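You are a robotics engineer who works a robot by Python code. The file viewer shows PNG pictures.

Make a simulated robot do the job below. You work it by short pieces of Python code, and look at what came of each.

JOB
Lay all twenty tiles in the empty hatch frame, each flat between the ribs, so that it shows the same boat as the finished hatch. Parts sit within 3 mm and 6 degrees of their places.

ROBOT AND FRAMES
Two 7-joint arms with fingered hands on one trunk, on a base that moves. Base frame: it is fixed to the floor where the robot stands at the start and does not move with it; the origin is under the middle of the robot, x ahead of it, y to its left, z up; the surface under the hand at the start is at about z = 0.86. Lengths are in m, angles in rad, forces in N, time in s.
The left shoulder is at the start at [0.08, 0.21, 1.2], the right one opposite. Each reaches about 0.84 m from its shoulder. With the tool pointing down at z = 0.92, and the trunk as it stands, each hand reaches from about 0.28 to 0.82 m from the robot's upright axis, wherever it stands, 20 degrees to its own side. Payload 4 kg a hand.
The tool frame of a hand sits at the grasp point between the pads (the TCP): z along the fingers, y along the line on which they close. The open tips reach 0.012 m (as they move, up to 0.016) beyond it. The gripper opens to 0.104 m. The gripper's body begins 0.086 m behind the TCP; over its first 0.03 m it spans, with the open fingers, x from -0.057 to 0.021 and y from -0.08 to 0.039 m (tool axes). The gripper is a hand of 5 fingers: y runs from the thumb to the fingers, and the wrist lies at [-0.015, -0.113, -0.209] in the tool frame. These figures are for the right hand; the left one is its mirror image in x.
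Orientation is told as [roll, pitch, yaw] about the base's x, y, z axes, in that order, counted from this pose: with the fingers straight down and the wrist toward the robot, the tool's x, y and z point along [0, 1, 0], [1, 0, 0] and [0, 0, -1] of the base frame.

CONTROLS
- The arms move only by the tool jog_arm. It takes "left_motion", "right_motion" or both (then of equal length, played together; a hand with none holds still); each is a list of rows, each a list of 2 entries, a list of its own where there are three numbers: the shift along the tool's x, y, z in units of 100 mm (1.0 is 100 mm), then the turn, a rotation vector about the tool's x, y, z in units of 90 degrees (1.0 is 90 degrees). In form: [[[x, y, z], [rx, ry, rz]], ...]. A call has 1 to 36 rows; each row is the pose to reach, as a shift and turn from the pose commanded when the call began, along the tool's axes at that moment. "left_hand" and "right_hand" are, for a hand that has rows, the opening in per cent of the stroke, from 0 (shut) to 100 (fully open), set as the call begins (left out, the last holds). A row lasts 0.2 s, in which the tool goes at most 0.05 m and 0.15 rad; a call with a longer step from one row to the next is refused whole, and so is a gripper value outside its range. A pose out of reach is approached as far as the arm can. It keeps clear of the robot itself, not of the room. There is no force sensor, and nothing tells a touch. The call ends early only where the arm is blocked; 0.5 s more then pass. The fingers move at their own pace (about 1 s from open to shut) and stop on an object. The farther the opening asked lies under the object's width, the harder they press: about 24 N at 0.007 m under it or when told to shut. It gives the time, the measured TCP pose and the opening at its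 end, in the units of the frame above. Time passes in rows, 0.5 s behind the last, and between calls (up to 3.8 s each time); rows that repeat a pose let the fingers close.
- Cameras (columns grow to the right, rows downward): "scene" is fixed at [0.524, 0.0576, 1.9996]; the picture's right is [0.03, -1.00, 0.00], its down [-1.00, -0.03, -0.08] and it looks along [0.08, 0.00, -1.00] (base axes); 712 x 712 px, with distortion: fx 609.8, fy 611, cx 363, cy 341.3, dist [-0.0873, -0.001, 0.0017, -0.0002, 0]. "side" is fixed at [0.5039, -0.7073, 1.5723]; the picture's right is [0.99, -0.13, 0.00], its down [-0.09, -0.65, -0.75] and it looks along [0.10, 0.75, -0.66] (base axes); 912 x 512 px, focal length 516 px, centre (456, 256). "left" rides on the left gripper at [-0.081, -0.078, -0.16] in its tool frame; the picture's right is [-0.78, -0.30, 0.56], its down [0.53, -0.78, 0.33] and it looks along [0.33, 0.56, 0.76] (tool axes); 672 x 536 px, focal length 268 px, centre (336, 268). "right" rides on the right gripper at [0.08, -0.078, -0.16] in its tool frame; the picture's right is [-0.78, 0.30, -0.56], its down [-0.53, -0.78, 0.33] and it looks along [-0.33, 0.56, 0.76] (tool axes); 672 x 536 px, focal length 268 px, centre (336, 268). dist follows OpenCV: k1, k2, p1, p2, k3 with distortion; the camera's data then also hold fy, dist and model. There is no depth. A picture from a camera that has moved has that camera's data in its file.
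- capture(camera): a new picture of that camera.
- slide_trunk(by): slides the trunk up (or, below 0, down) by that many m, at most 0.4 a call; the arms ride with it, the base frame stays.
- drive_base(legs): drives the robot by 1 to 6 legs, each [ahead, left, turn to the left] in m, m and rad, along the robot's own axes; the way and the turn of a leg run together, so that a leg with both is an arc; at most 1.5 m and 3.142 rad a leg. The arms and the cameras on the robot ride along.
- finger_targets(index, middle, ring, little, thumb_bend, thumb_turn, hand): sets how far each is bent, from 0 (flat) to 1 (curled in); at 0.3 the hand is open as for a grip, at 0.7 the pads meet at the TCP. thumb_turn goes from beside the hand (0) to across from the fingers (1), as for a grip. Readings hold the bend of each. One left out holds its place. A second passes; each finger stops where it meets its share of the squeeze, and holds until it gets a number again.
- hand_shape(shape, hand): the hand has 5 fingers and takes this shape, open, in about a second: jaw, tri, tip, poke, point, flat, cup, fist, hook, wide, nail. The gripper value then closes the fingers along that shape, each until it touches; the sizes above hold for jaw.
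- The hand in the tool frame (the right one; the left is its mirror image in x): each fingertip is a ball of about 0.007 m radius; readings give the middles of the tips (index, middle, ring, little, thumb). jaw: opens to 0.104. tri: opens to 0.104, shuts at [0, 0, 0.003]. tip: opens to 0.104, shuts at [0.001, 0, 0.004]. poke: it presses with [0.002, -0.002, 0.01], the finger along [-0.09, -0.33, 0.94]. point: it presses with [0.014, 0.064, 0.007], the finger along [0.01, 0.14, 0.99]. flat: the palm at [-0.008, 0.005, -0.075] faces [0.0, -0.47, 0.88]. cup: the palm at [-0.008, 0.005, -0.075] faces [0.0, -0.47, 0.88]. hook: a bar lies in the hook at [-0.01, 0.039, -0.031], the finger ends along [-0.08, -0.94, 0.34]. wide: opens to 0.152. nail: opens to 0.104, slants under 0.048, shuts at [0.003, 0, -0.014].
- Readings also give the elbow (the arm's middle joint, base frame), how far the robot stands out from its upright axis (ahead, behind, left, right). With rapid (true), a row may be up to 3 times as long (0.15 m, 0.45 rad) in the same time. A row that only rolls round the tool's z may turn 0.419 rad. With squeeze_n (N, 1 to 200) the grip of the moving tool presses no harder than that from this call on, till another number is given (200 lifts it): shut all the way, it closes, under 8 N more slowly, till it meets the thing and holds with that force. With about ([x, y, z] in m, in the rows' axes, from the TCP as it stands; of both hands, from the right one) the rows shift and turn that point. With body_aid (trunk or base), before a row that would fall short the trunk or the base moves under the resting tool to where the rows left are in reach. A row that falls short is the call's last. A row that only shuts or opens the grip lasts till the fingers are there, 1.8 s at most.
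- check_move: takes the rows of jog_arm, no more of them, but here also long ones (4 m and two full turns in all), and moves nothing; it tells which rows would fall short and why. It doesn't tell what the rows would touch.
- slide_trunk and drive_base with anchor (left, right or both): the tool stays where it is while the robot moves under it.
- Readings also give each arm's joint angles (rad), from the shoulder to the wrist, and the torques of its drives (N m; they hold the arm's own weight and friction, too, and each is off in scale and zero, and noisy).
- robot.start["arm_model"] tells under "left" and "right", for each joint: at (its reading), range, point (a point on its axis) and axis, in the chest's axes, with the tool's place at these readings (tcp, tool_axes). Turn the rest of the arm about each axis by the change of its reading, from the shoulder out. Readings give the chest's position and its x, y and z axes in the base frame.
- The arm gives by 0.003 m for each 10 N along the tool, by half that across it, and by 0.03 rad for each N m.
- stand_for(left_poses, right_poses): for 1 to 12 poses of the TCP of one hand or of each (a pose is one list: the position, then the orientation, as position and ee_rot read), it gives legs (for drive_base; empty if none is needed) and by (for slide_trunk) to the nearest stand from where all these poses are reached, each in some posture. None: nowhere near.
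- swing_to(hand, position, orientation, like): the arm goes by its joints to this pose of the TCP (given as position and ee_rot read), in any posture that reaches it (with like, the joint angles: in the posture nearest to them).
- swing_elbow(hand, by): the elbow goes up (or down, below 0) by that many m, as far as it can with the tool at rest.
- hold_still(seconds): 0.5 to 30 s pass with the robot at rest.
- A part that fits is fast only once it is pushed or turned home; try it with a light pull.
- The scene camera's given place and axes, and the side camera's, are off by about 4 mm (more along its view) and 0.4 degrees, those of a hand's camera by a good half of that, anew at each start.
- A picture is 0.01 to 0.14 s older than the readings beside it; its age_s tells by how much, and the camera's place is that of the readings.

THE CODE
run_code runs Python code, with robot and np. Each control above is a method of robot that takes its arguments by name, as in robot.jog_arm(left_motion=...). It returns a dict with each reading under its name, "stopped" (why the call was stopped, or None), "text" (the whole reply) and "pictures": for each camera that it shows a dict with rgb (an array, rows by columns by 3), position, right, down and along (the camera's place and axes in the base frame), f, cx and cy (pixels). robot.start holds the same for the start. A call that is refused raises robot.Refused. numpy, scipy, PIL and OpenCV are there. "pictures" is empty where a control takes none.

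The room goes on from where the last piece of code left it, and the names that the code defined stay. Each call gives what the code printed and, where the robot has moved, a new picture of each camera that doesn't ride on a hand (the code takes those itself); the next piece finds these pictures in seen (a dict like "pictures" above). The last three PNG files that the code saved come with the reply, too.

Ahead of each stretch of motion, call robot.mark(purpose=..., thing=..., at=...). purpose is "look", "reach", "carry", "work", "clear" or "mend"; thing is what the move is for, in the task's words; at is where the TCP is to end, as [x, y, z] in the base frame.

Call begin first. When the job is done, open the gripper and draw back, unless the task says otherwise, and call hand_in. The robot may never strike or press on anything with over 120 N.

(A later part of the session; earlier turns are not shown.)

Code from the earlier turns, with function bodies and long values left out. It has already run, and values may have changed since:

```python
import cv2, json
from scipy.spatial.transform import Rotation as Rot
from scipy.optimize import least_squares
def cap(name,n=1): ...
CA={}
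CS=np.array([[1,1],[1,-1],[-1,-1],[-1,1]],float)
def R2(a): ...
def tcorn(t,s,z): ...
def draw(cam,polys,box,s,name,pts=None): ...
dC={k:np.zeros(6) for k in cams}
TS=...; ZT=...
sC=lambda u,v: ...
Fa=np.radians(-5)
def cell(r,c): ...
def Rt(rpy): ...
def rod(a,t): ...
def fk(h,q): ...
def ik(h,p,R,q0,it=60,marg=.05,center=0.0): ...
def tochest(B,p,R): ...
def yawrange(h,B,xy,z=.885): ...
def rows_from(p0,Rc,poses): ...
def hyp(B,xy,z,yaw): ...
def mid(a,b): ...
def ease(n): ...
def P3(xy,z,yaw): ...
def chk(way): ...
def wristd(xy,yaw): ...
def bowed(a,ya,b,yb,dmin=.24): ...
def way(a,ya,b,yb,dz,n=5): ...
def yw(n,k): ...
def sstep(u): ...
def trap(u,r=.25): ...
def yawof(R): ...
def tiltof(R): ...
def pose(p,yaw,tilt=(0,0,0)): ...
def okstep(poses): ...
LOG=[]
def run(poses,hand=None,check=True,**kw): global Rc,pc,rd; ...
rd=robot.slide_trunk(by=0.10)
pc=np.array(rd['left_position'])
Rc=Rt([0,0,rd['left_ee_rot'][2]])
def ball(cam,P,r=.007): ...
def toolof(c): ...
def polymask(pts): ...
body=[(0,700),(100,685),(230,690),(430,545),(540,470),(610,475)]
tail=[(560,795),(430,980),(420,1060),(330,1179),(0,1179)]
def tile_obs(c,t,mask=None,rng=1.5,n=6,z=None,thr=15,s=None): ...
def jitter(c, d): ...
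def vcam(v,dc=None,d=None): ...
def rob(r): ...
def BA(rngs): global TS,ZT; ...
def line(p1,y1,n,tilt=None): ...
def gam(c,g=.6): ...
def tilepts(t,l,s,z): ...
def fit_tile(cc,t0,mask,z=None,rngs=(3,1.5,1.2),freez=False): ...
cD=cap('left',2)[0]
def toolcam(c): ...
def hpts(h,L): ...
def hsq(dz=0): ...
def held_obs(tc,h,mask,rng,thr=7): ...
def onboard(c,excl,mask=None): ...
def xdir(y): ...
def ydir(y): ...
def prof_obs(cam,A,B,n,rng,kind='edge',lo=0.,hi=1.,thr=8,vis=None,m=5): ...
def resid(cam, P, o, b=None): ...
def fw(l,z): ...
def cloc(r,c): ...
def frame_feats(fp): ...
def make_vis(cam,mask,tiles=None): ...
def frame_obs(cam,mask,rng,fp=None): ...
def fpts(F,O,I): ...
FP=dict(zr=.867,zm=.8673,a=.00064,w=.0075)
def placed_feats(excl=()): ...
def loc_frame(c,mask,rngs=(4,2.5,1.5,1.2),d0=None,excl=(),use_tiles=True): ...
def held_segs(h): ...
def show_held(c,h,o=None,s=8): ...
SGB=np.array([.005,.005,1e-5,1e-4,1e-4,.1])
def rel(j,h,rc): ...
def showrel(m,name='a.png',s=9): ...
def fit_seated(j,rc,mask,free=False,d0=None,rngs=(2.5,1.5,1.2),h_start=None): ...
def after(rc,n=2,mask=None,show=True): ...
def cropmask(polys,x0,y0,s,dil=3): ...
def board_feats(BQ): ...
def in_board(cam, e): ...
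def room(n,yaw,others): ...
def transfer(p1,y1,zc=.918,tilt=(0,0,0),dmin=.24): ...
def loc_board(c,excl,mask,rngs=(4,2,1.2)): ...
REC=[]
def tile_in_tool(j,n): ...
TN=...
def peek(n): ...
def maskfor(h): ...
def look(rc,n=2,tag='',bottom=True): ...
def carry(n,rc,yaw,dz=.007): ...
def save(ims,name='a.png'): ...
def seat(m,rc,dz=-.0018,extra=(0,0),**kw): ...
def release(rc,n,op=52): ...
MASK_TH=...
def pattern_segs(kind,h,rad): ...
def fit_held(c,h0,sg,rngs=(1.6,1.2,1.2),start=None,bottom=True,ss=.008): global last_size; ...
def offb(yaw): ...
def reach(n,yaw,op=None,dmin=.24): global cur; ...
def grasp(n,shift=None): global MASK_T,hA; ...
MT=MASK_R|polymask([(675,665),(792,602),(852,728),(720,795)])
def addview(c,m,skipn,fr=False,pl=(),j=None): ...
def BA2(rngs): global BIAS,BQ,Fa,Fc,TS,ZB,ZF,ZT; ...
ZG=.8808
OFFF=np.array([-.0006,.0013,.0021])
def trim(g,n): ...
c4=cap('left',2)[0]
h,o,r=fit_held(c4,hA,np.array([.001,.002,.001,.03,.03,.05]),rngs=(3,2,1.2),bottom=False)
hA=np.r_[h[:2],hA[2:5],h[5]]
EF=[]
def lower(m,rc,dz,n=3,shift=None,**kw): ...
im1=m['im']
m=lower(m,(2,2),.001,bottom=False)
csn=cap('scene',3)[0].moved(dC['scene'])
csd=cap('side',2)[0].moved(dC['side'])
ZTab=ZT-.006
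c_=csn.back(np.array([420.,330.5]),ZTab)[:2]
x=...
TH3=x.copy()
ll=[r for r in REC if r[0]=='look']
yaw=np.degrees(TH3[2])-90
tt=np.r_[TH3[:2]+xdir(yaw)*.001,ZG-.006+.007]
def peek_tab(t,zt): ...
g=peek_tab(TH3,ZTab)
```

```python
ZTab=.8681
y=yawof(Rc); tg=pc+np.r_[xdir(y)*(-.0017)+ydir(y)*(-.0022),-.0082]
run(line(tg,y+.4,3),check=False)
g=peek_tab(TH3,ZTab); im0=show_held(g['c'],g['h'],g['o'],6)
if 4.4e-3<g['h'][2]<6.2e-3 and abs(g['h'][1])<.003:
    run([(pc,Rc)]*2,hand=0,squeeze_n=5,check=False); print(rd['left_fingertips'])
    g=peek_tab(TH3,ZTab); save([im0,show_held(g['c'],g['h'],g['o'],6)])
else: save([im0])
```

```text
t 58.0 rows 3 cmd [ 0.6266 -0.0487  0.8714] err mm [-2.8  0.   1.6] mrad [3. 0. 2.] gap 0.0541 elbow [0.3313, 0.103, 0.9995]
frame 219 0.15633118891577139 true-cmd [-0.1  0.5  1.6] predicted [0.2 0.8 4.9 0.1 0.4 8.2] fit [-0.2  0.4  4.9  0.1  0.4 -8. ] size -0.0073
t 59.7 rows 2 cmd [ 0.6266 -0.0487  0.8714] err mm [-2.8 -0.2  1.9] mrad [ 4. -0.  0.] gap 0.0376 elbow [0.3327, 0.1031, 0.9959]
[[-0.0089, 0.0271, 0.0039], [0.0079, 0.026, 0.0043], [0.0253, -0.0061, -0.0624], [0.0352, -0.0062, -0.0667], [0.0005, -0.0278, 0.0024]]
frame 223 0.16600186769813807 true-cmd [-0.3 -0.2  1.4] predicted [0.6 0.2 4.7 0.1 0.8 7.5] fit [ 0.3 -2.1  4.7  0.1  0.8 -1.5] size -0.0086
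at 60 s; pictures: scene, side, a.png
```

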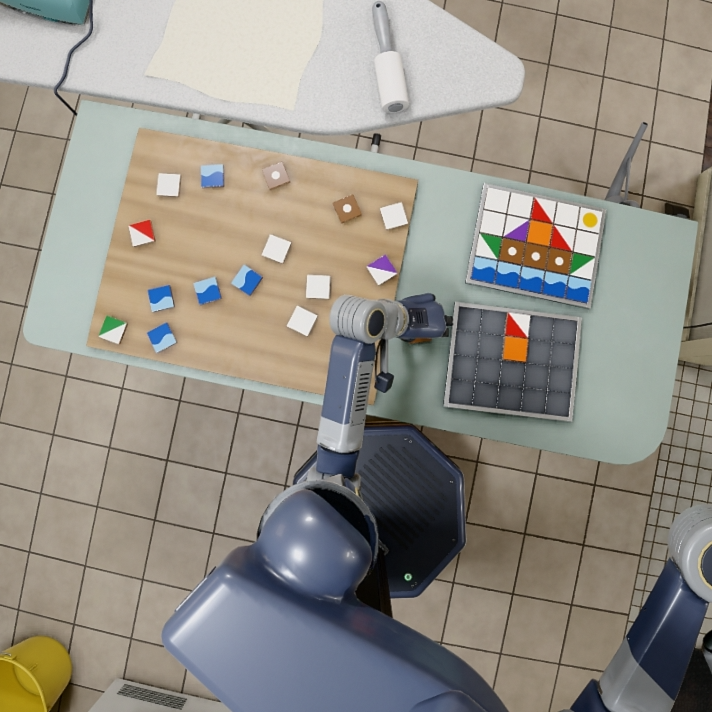

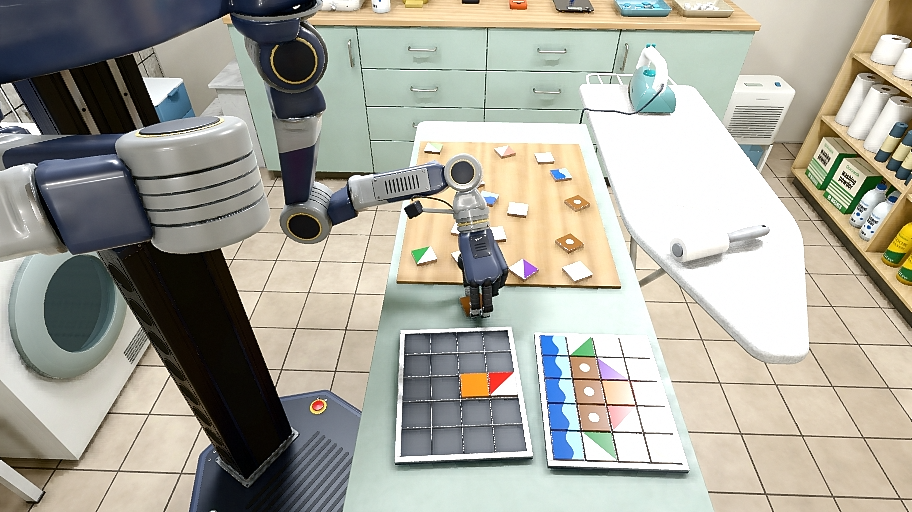

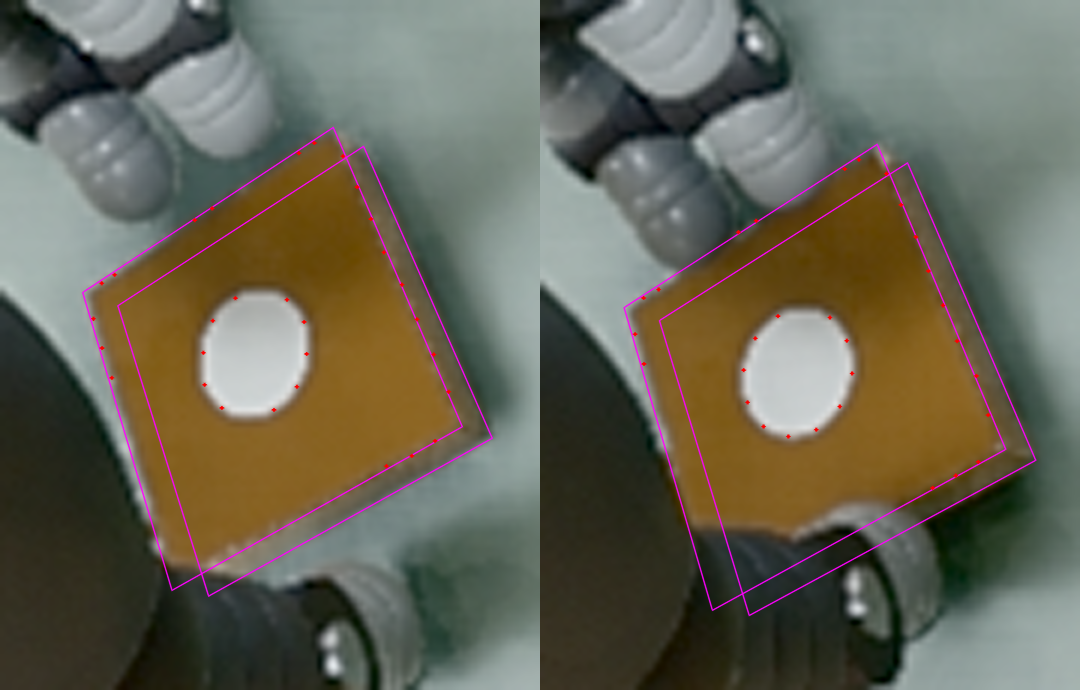

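```python
hA=g['h'].copy(); hA[:3]+=[.0003,.0003,.0006]; MASK_T=maskfor(hA)
def span(): ft=np.array(rd['left_fingertips']); return ft[:2,1].mean()-ft[4,1]
def carry(n,rc,yaw,dz=.006,purpose='carry',dmin=.24):
    y=yaw+np.degrees(hA[5])+np.degrees(Fa)+5
    tt=np.r_[cell(*rc)-xdir(y)*hA[0]-ydir(y)*hA[1],FP['zr']+dz+.008+hA[2]]
    poses=transfer(tt-OFFF,y,zc=.906,dmin=dmin)
    robot.mark(purpose=purpose,thing=TN[n[0]],at=(tt-[0,0,dz+.002]).tolist())
    run(poses); print('   span %.1f'%(span()*1000),rd['left_joint angles'])
    if not .05<span()<.058: raise RuntimeError('tile lost')
    return look(rc)
m=carry('H3',(2,2),-95,purpose='mend'); im1=m['im']; save([im1])
```

```text
t 62.2 rows 10 cmd [ 0.5524 -0.2281  0.8853] err mm [-1.6  1.7  0.6] mrad [3. 2. 2.] gap 0.0001 elbow [0.4, 0.1116, 1.0039]
   span 14.2 [0.674, 0.197, -0.834, 1.691, 0.585, -1.34, -0.744]
Traceback (most recent call last):
  File "code49", line 12, in <module>
    m=carry('H3',(2,2),-95,purpose='mend'); im1=m['im']; save([im1])
  File "code49", line 10, in carry
    if not .05<span()<.058: raise RuntimeError('tile lost')
                            ^^^^^^^^^^^^^^^^^^^^^^^^^^^^^^^
RuntimeError: tile lost
at 62 s; pictures: scene, side
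```

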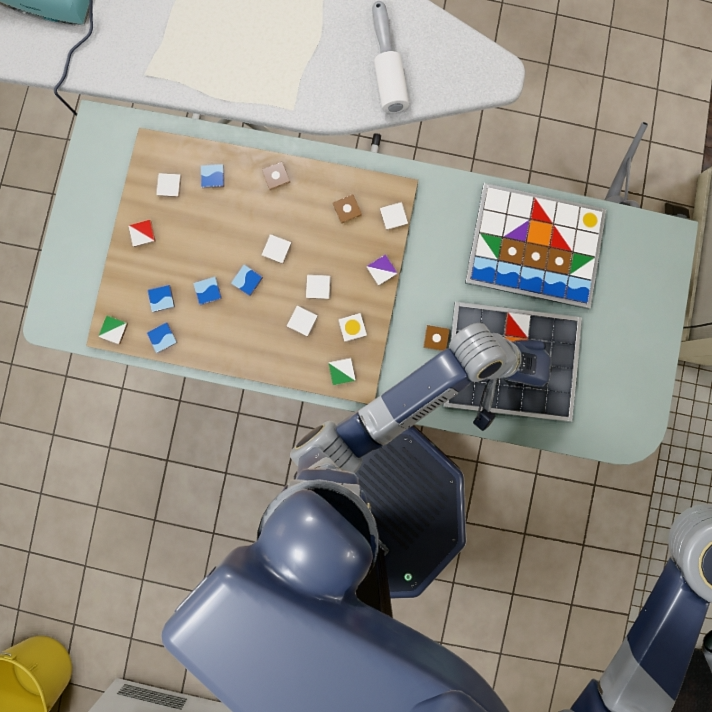

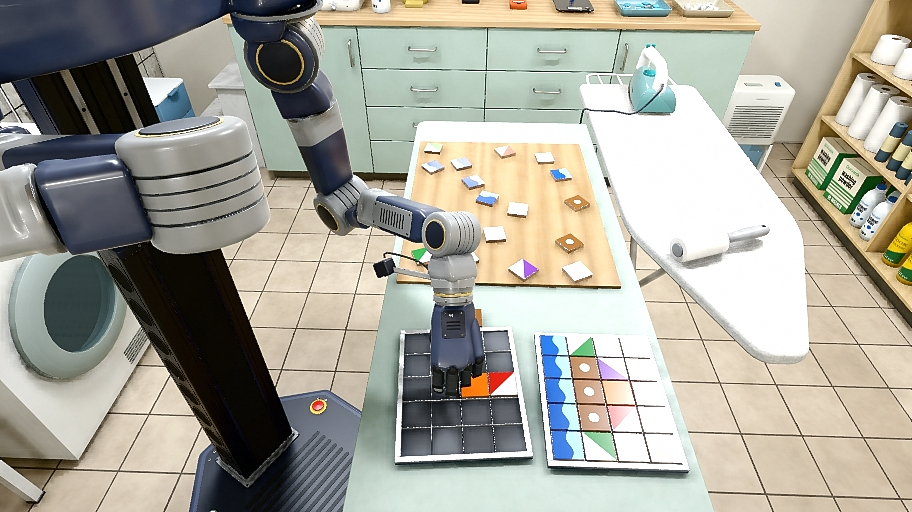

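```python
def fit_scene(cam,x,z,rngs=(2,1.5,1.2)):
    for rng in rngs:
        Q=tcorn(x,TS,z); O=[];L=[]
        for e in range(4):
            o=prof_obs(cam,Q[e],Q[(e+1)%4],5,rng,lo=.08,hi=.92); O.append(o); L.append(CS[e]+(CS[(e+1)%4]-CS[e])*o[:,:1])
        O=np.vstack(O);L=np.vstack(L)
        x=least_squares(lambda y:rob(resid(cam,tilepts(y,L,TS,z),O)/.25),x,x_scale=1e-3).x
    return x
csn=cap('scene',3)[0].moved(dC['scene'])
TH3=fit_scene(csn,np.r_[csn.back(np.array([436.7,338.]),ZTab)[:2],np.radians(-3)],ZTab); print(TH3[:2],np.degrees(TH3[2]))
im=draw(csn,[tcorn(TH3,TS,ZTab)],(400,300,480,375),9,None)
yaw=np.degrees(TH3[2]); tt=np.r_[TH3[:2],.905]
robot.mark(purpose='mend',thing='hull tile that slipped out',at=np.r_[TH3[:2],.865].tolist())
run(transfer(tt-[-.0005,.001,.0015],yaw,zc=.915),hand=46)
rd=robot.hand_shape(shape='nail',hand='left'); print(rd['left_fingertips'],rd['left_finger_gap'],rd['left_bend'])
save([im,draw(gam(cap('left',2)[0],.6),[],(270,220,420,420),5,None)])
```

```text
[ 0.6145 -0.0801] -7.787772909740082
t 66.0 rows 17 cmd [ 0.615  -0.0811  0.9035] err mm [-2.7  1.3  1.9] mrad [ 3.  3. -0.] gap 0.0471 elbow [0.2639, 0.1066, 1.0142]
[[0.0, 0.0587, 0.0019], [0.0086, -0.0042, -0.0432], [0.0253, -0.0068, -0.0543], [0.0354, -0.0074, -0.062], [0.0001, -0.0588, 0.0023]] 0.0916 [0.31, 0.91, 0.95, 0.96, 0.34, 0.98]
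at 69 s; pictures: scene, side, a.png
```

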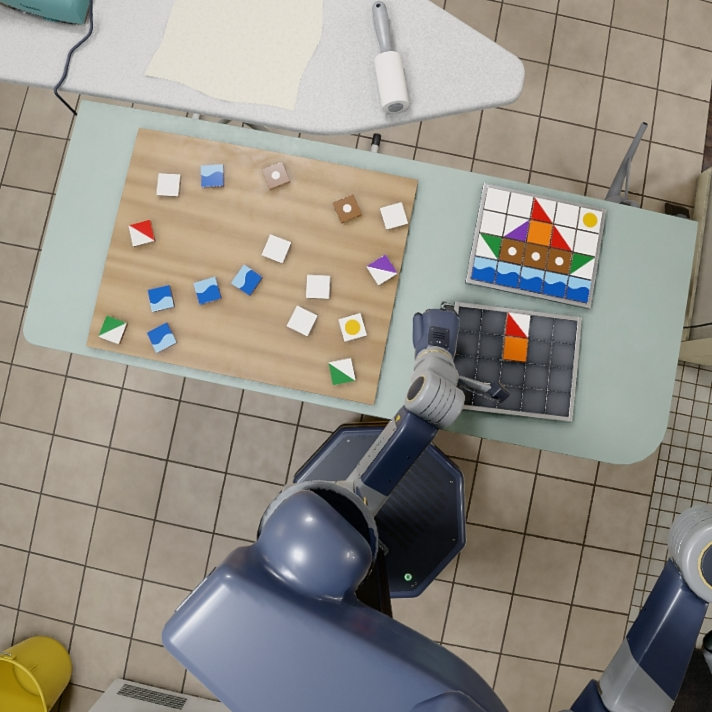

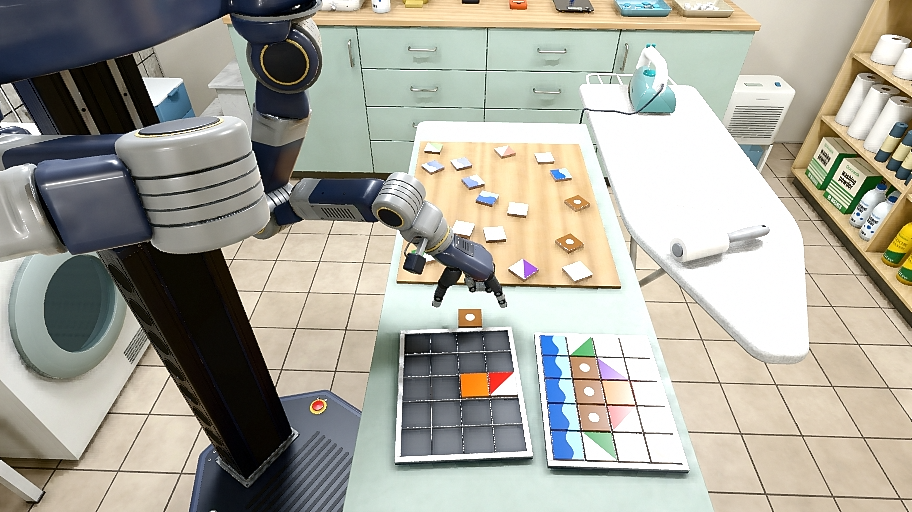

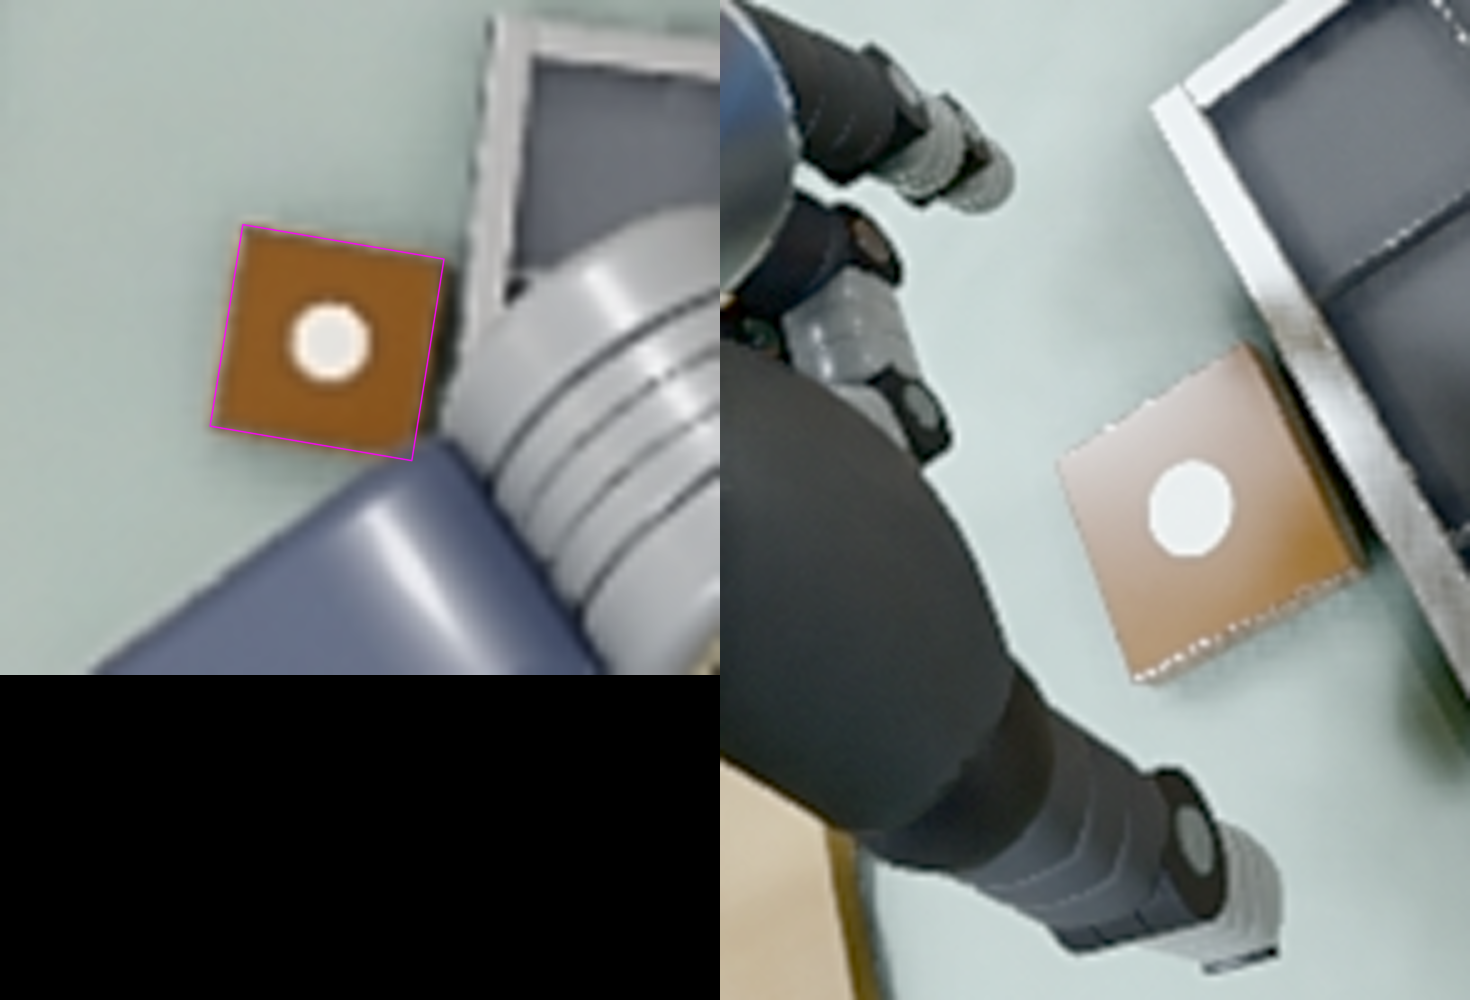

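```python
sd_open=cap('side',3)[0]
run(line(pc+[0,0,-.017],yawof(Rc),5),hand=47,squeeze_n=8); print(rd['left_fingertips'],rd['left_bend'])
cN=cap('left',3)[0]; sd_n=cap('side',3)[0]
j,inf=loc_frame(cN,MT); p,R=toolof(j); print(p,inf['n'],inf['mad']); cam=j.moved(dC['left']); tips=p+np.array(rd['left_fingertips'])@R.T
save([draw(gam(cam,.6),[ball(cam,tips[0]),ball(cam,tips[4])],(290,240,400,390),8,None)],'a.png')
s_=sd_n.moved(dC['side'])
save([draw(gam(sd_open,1),[],(425,260,515,335),8,None),draw(s_,[ball(s_,tips[0]),ball(s_,tips[4])],(425,260,515,335),8,None)],'b.png')
```

```text
t 74.7 rows 5 cmd [ 0.615  -0.0811  0.8865] err mm [-0.4  1.9  2.4] mrad [ 1.  2. -1.] gap 0.0536 elbow [0.2599, 0.1037, 1.0132]
[[-0.0004, 0.0309, -0.0097], [0.0086, -0.0027, -0.0482], [0.025, -0.0075, -0.0558], [0.0354, -0.0074, -0.062], [0.0002, -0.0323, -0.0105]] [0.59, 0.93, 0.95, 0.96, 0.38, 1.0]
[ 0.6155 -0.0795  0.8883] 156 0.178626101828338
at 75 s; pictures: scene, side, a.png, b.png
```

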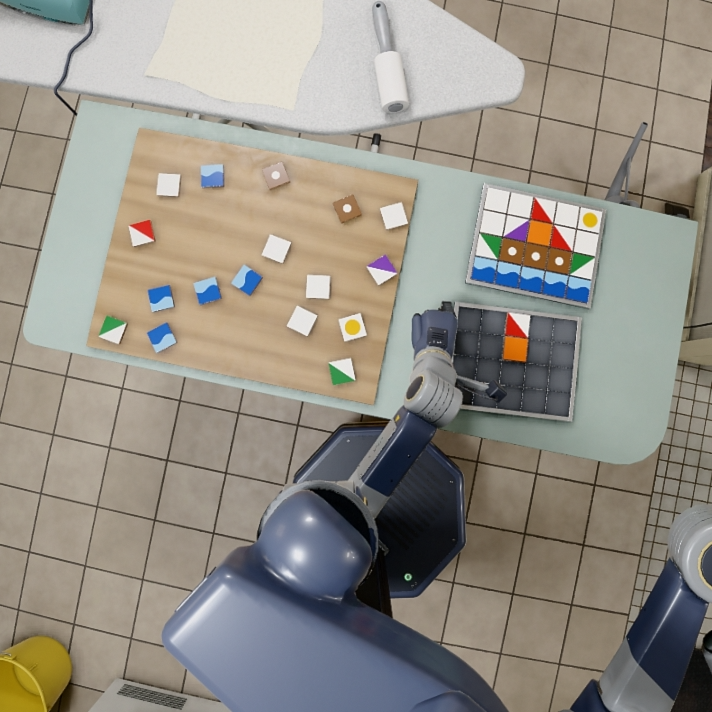

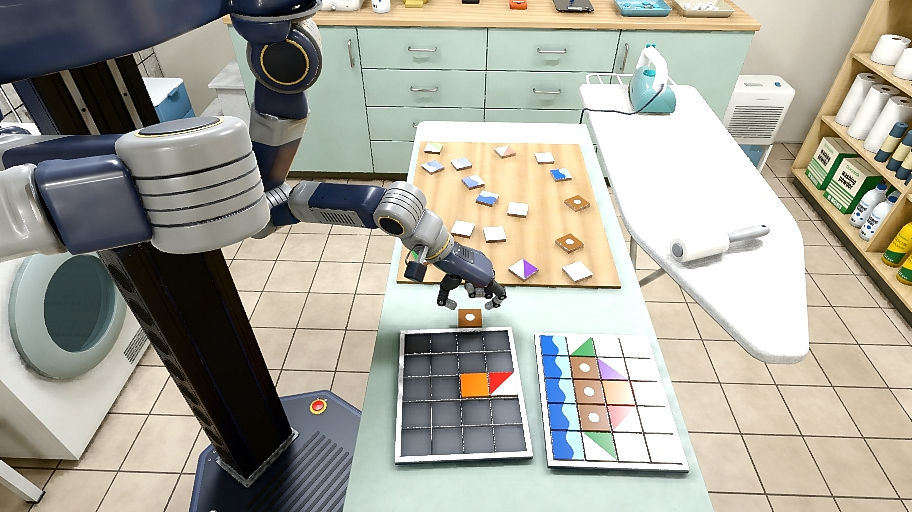

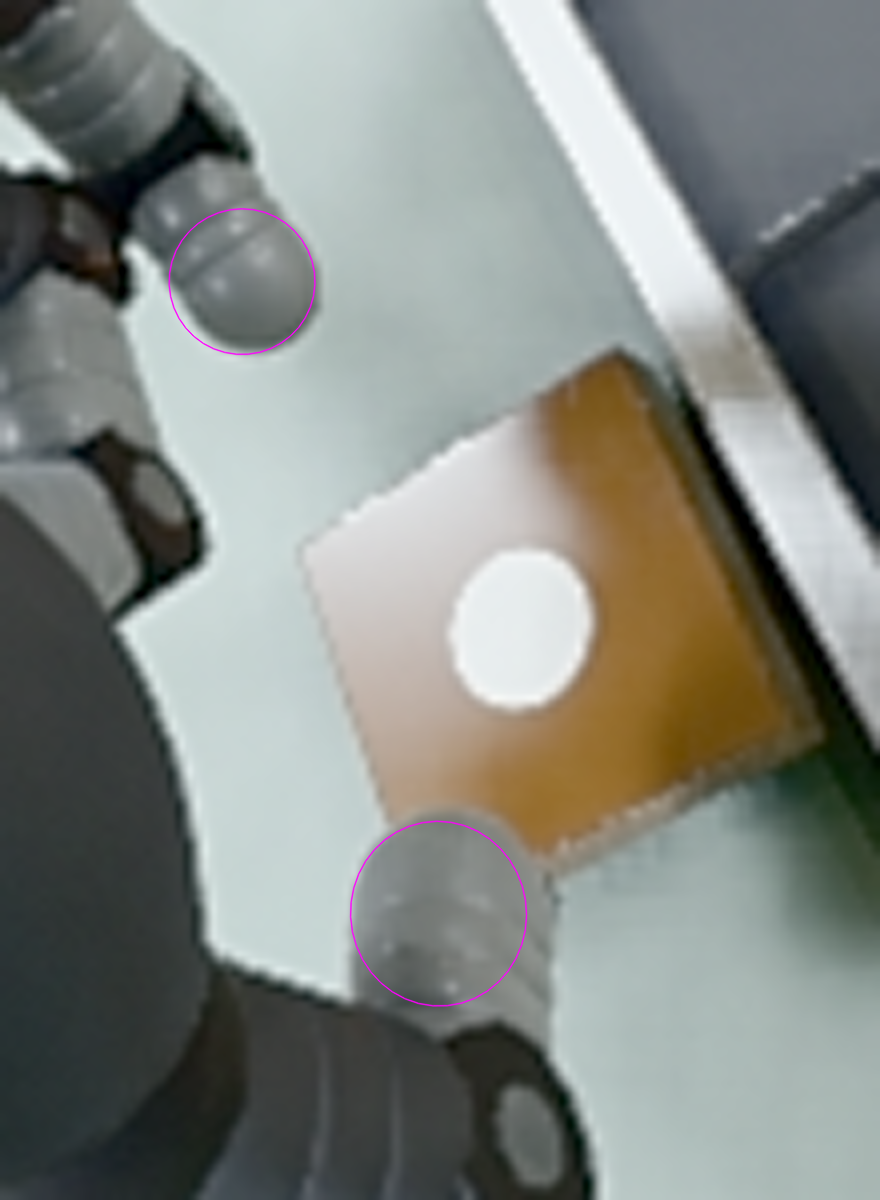

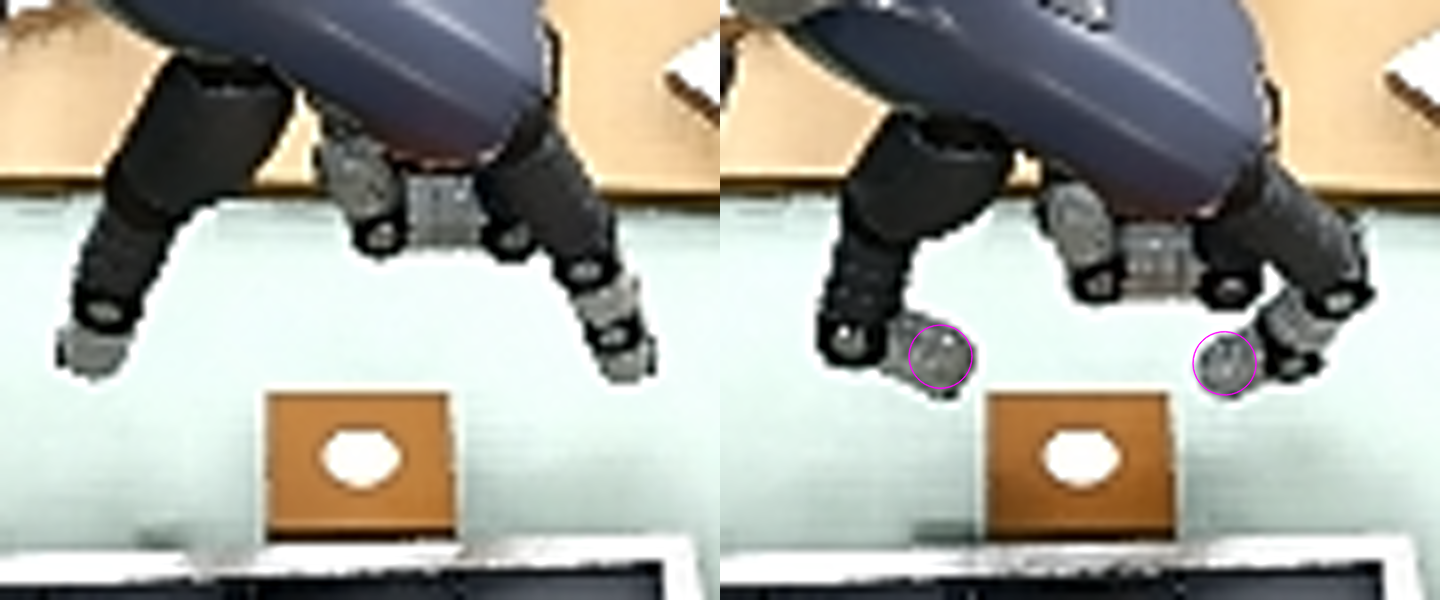

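```python
TC=toolcam(CA['left'])
BODYN=polymask(body+[(690,500),(700,560),(660,600),(700,680),(675,700),(697,790),(780,810),(803,840),(800,890),(740,915),(660,880)]+tail)
def handmask(ft=None,margin=.0022):
    ft=np.array(rd['left_fingertips']) if ft is None else ft; polys=[]
    for i,r,d in((0,.007,[0,.02,-.014]),(4,.008,[0,-.022,-.012])):
        P=np.vstack([ball(TC,ft[i],r+margin),ball(TC,ft[i]+d,r+margin+.002)]); polys.append(cv2.convexHull(TC.proj(P).astype(np.float32))[:,0])
    return BODYN|cropmask(polys,0,0,1,dil=0)
def tilemask(h,dil=4):
    P=np.vstack([hpts(h,hsq()),hpts(h,hsq(.008))]); return cropmask([cv2.convexHull(TC.proj(P).astype(np.float32))[:,0]],0,0,1,dil=dil)
def held_segs(h):
    s=TS/2; e=s-.002; L=[]
    def seg(a,b,n,w=1.): L.append((np.array(a,float),np.array(b,float),n,w))
    seg([-s,-e,0],[-s,e,0],8); seg([-s,-e,.008],[-s,e-.002,.008],8,.7); seg([s,-e,0],[s,e,0],8)
    seg([-e,-s,0],[e,-s,0],12); seg([-e,-s,.008],[0,-s,.008],6,.7); seg([-e,s,0],[e,s,0],12)
    return L
def show_held(c,h,o=None,s=8):
    return draw(gam(toolcam(c)),[hpts(h,hsq()),hpts(h,hsq(.008))],(290,245,385,370),s,None,pts=None if o is None else o[:,1:3])
def peek_tab(t,zt):
    global MASK_TH
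    MASK_TH=handmask(); c=cap('left',2)[0]; j,inf=loc_frame(c,MASK_TH|MT); p,R=toolof(j); Rw=Rt([0,0,t[2]+np.pi/2*np.round((np.radians(yawof(R))-t[2])/(np.pi/2))])
    h0=np.r_[R.T@(np.r_[t[:2],zt]-p),Rot.from_matrix(R.T@Rw).as_rotvec()]
    h,o,r=fit_held(c,h0,SGB,rngs=(2.5,1.5,1.2),bottom=False); s1=last_size
    print('frame',inf['n'],round(inf['mad'],2),'z %.4f'%p[2],'true-cmd',((p-pc)*1000).round(1),'predicted',(h0*1000).round(1),'fit',(h*1000).round(1),'size %.4f'%s1,len(o))
    return dict(c=c,j=j,h=h,p=p,o=o,h0=h0)
g=peek_tab(TH3,ZTab); im0=show_held(g['c'],g['h'],g['o'],6)
y=yawof(Rc); h=g['h']; tg=pc+np.r_[xdir(y)*h[0]+ydir(y)*(h[1]+.0012),-(h[2]+.0068)]
run(line(tg,y-np.degrees(h[5]),5),check=False); print(rd['left_fingertips'],rd['left_joint torques'])
g=peek_tab(TH3,ZTab); save([im0,show_held(g['c'],g['h'],g['o'],6)])
draw(cap('side',3)[0],[],(435,280,505,335),16,'b.png');
```

```text
frame 156 0.18 z 0.8883 true-cmd [0.4 1.6 1.8] predicted [-0.8 -0.8 20.2 -2.4 -1.6 -2.7] fit [ -1.6  -1.3  20.2  -2.4  -1.6 -21.2] size -0.0094 40
t 76.0 rows 5 cmd [ 0.6147 -0.0827  0.8595] err mm [-3.4 -0.5  2.8] mrad [-3.  7.  2.] gap 0.0493 elbow [0.2543, 0.1056, 1.0175]
[[-0.0011, 0.0317, -0.0129], [0.0096, -0.0041, -0.0459], [0.0246, -0.0073, -0.0553], [0.0369, -0.0071, -0.0625], [0.0, -0.0315, -0.0133]] [0.37, 0.3, -0.35, 5.56, -0.44, 0.94, 0.06]
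frame 135 0.21 z 0.8621 true-cmd [-0.6  0.2  2.6] predicted [ 2.4  0.1 -6.  -6.1  0.9 18.2] fit [ 1.6 -0.2 -6.  -6.   0.9 13.3] size -0.0150 31
at 76 s; pictures: scene, side, a.png, b.png
```

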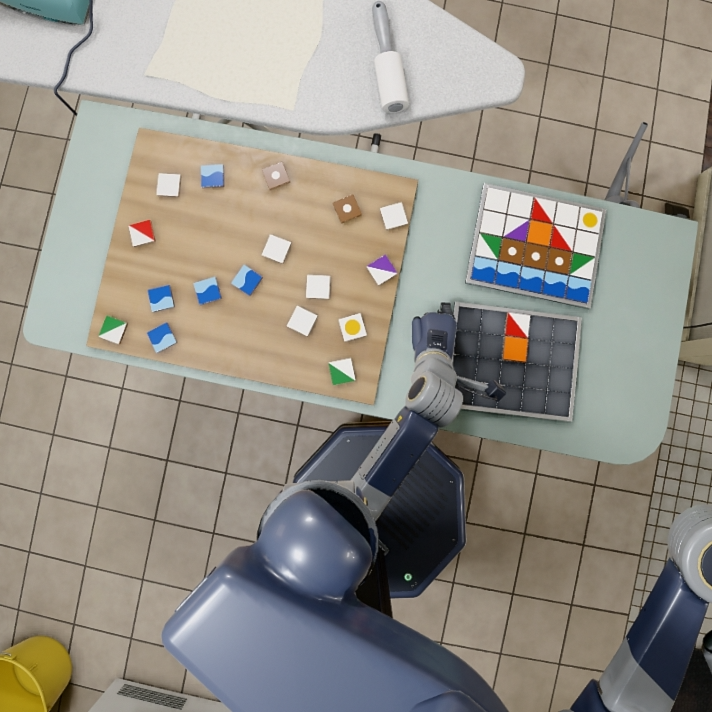

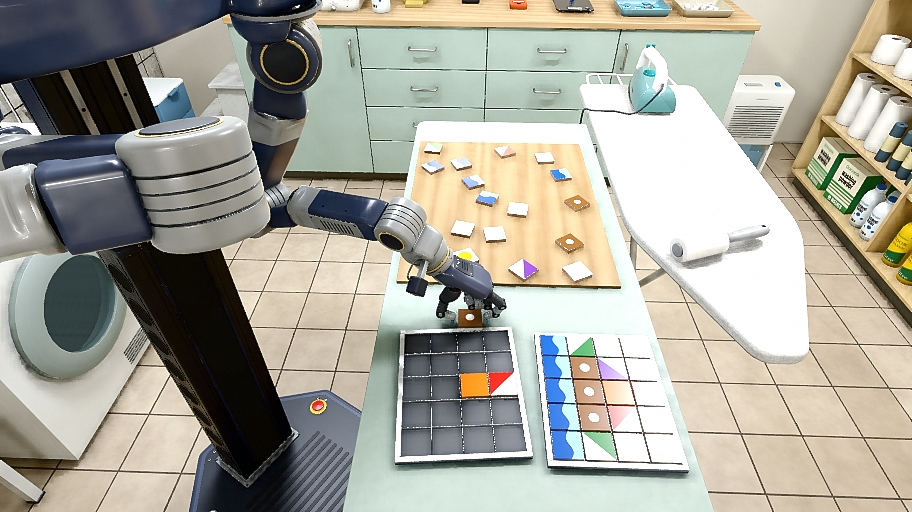

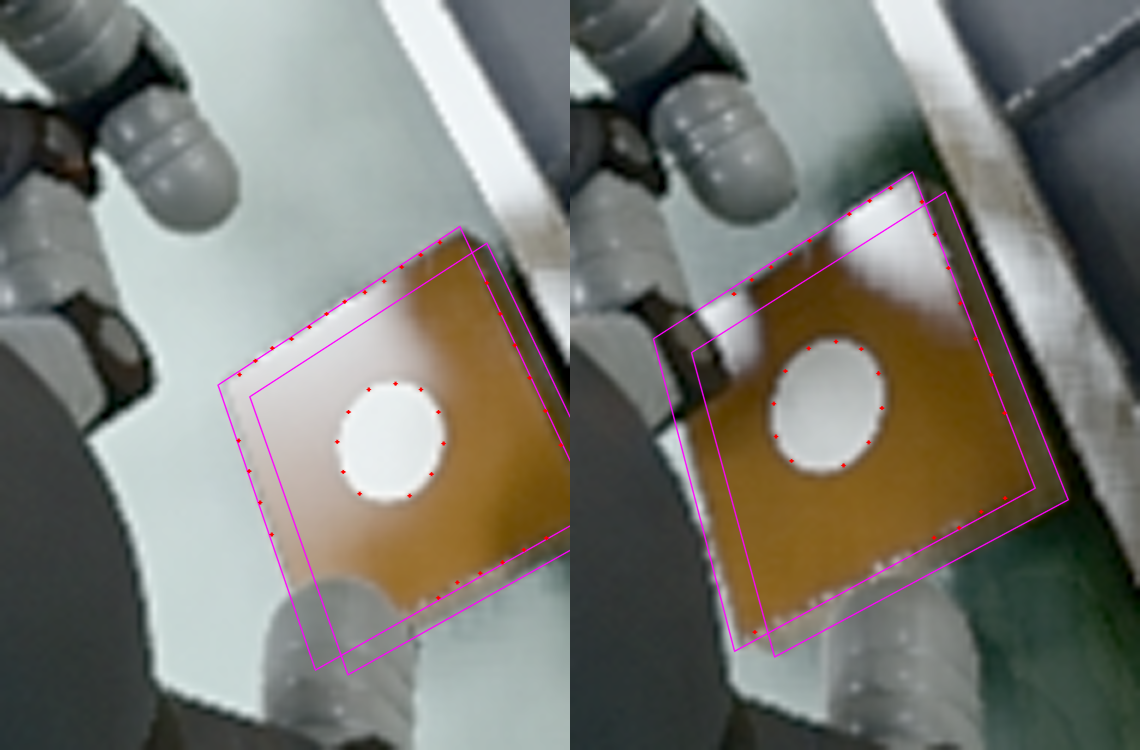

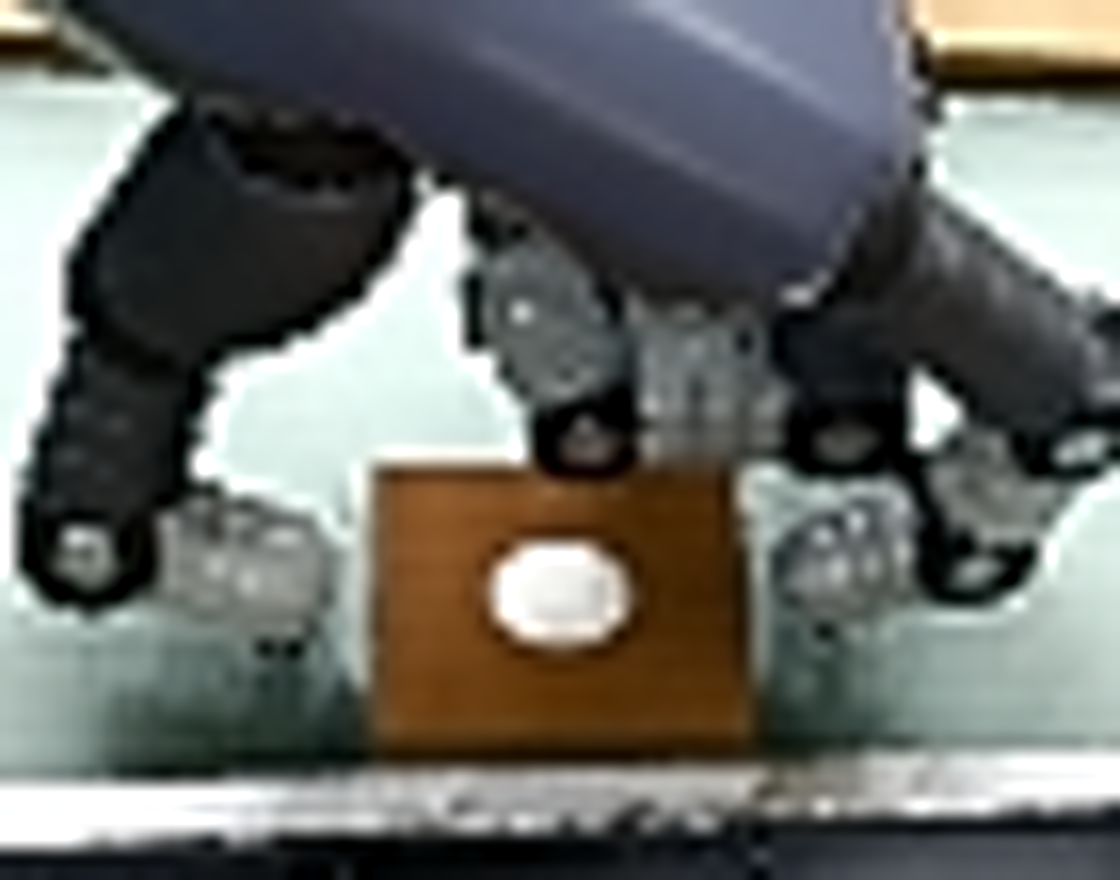

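```python
y=yawof(Rc); tg=pc+np.r_[xdir(y)*.0015,-.0055]
run(line(tg,y-.6,3),check=False); print(rd['left_fingertips'],rd['left_joint torques'])
g=peek_tab(TH3,ZTab); save([show_held(g['c'],g['h'],g['o'],8)])
draw(cap('side',3)[0],[],(435,280,505,335),16,'b.png');
```

```text
t 76.8 rows 3 cmd [ 0.6149 -0.0812  0.854 ] err mm [-1.9  0.2  2.8] mrad [-1.  7.  3.] gap 0.0493 elbow [0.2465, 0.1033, 1.0165]
[[-0.0011, 0.0317, -0.0129], [0.0096, -0.0041, -0.0459], [0.0246, -0.0073, -0.0553], [0.0369, -0.0071, -0.0625], [0.0, -0.0315, -0.0133]] [-0.1, 0.63, -0.02, 5.6, -0.35, 0.94, 0.03]
frame 127 0.22 z 0.8566 true-cmd [ 0.2 -0.2  2.6] predicted [  1.2  -0.8 -11.4  -6.    2.2  11.9] fit [  0.6  -1.2 -11.4  -6.    2.2   8.2] size -0.0081 26
at 77 s; pictures: scene, side, a.png, b.png
```

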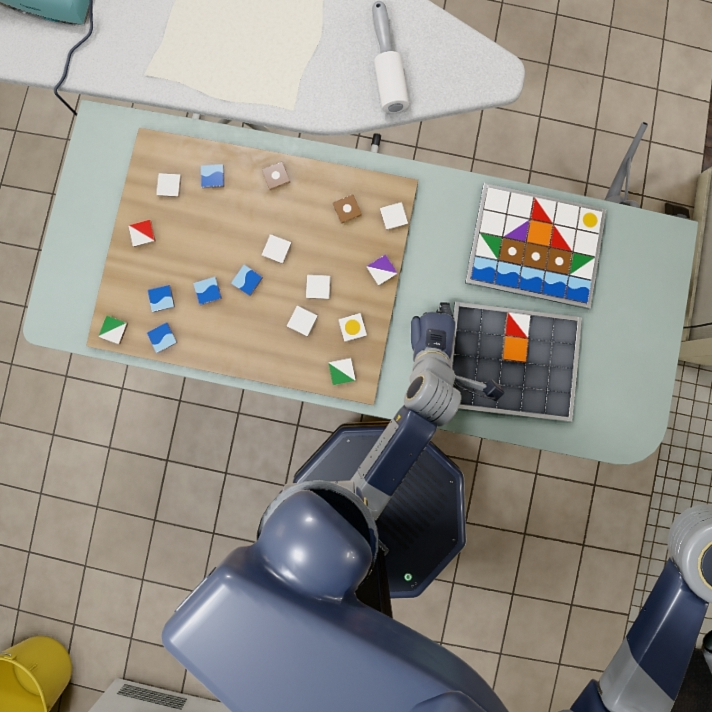

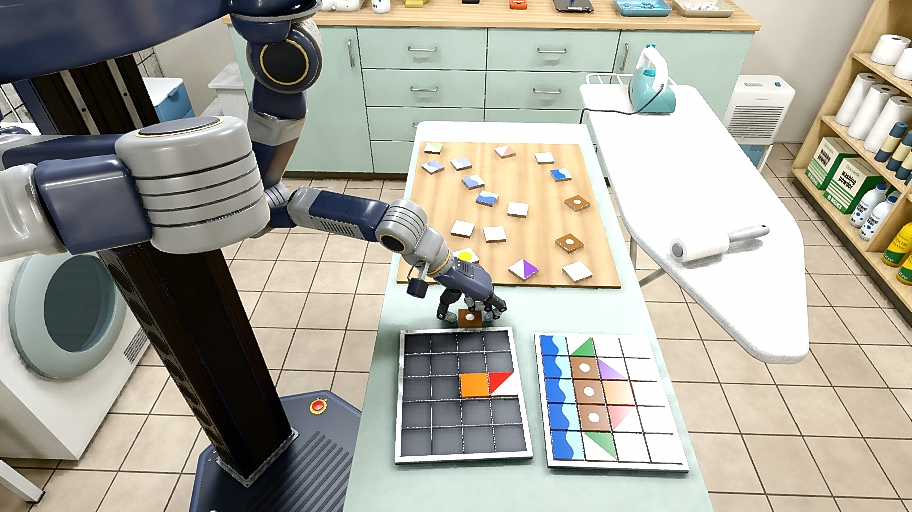

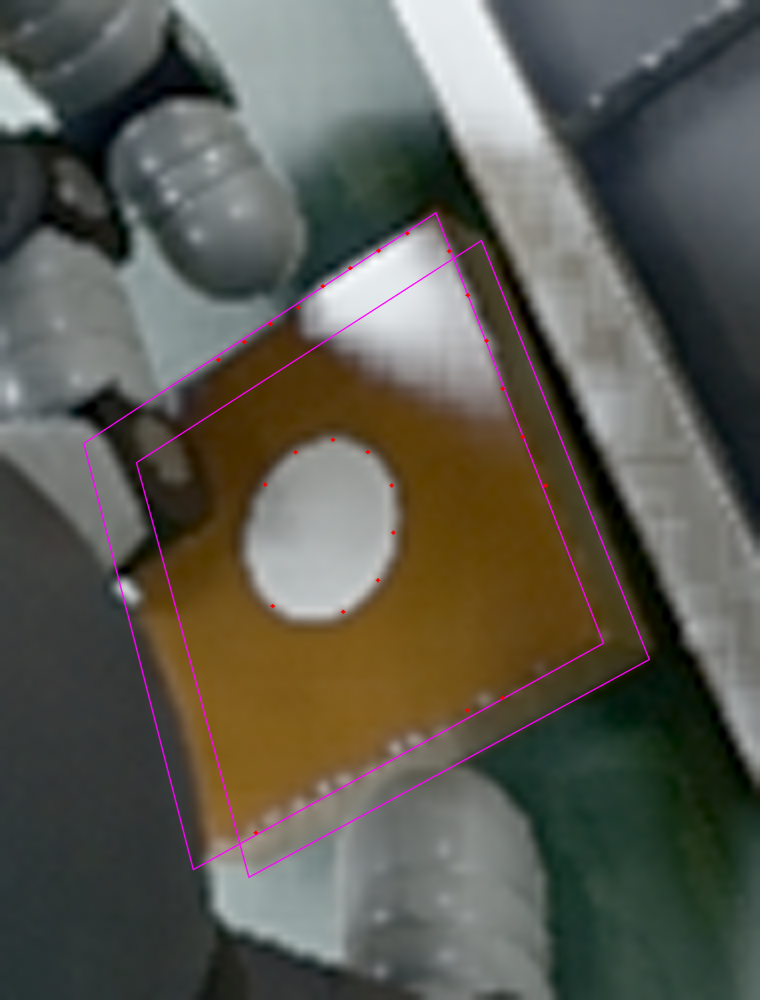

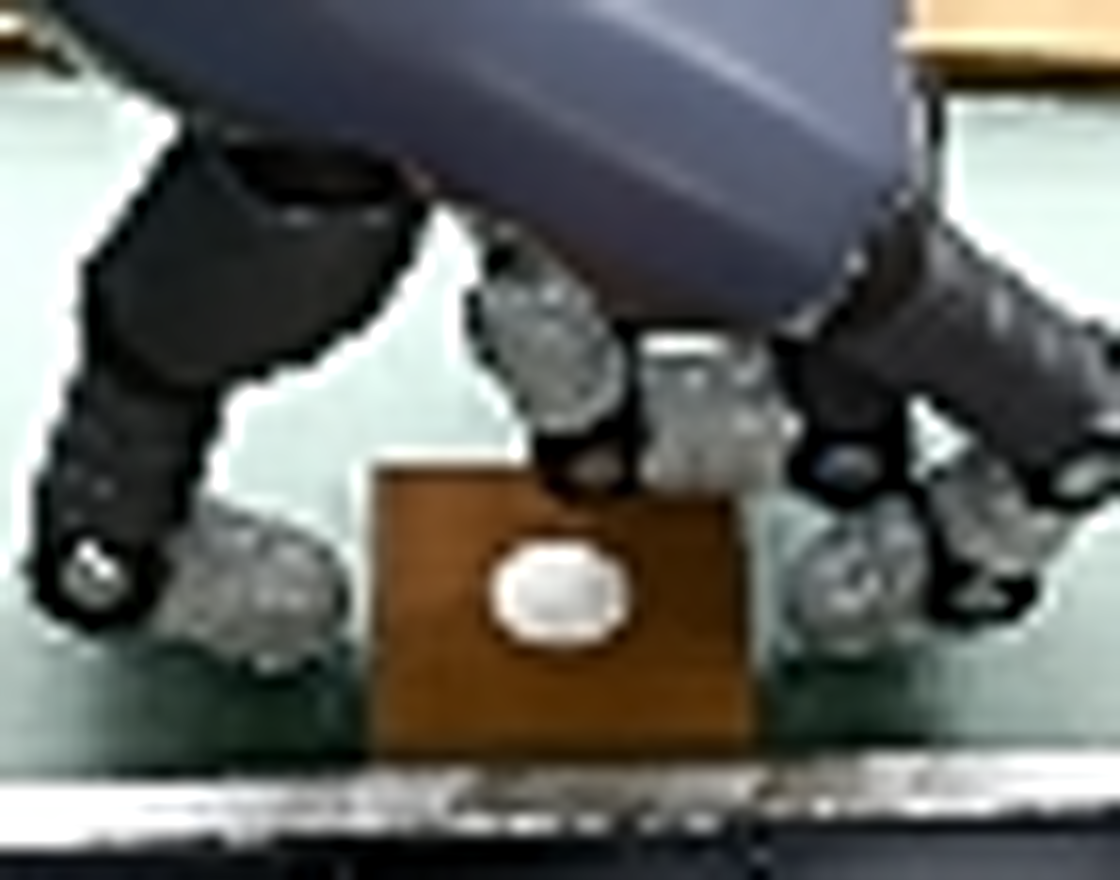

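```python
run(line(pc+[0,0,-.0025],yawof(Rc),2),check=False); print(rd['left_fingertips'],rd['left_joint torques'],rd['left_bend'])
g=peek_tab(TH3,ZTab); save([show_held(g['c'],g['h'],g['o'],8)])
draw(cap('side',3)[0],[],(435,280,505,335),16,'b.png');
```

```text
t 77.5 rows 2 cmd [ 0.6149 -0.0812  0.8515] err mm [-3.5  0.4  3.5] mrad [-1.  5.  2.] gap 0.0492 elbow [0.2467, 0.102, 1.0183]
[[-0.0011, 0.0317, -0.0129], [0.0096, -0.0041, -0.0459], [0.0246, -0.0073, -0.0553], [0.0369, -0.0071, -0.0625], [0.0002, -0.0315, -0.0136]] [0.0, 0.59, -0.14, 5.08, -0.33, 0.65, 0.04] [0.59, 0.93, 0.95, 0.96, 0.38, 1.0]
frame 130 0.25 z 0.8546 true-cmd [-1.2 -0.1  3.1] predicted [  1.3   0.6 -13.5  -5.2   3.1  11.7] fit [  0.7   0.2 -13.5  -5.2   3.1  10.3] size -0.0089 24
at 77 s; pictures: scene, side, a.png, b.png
```

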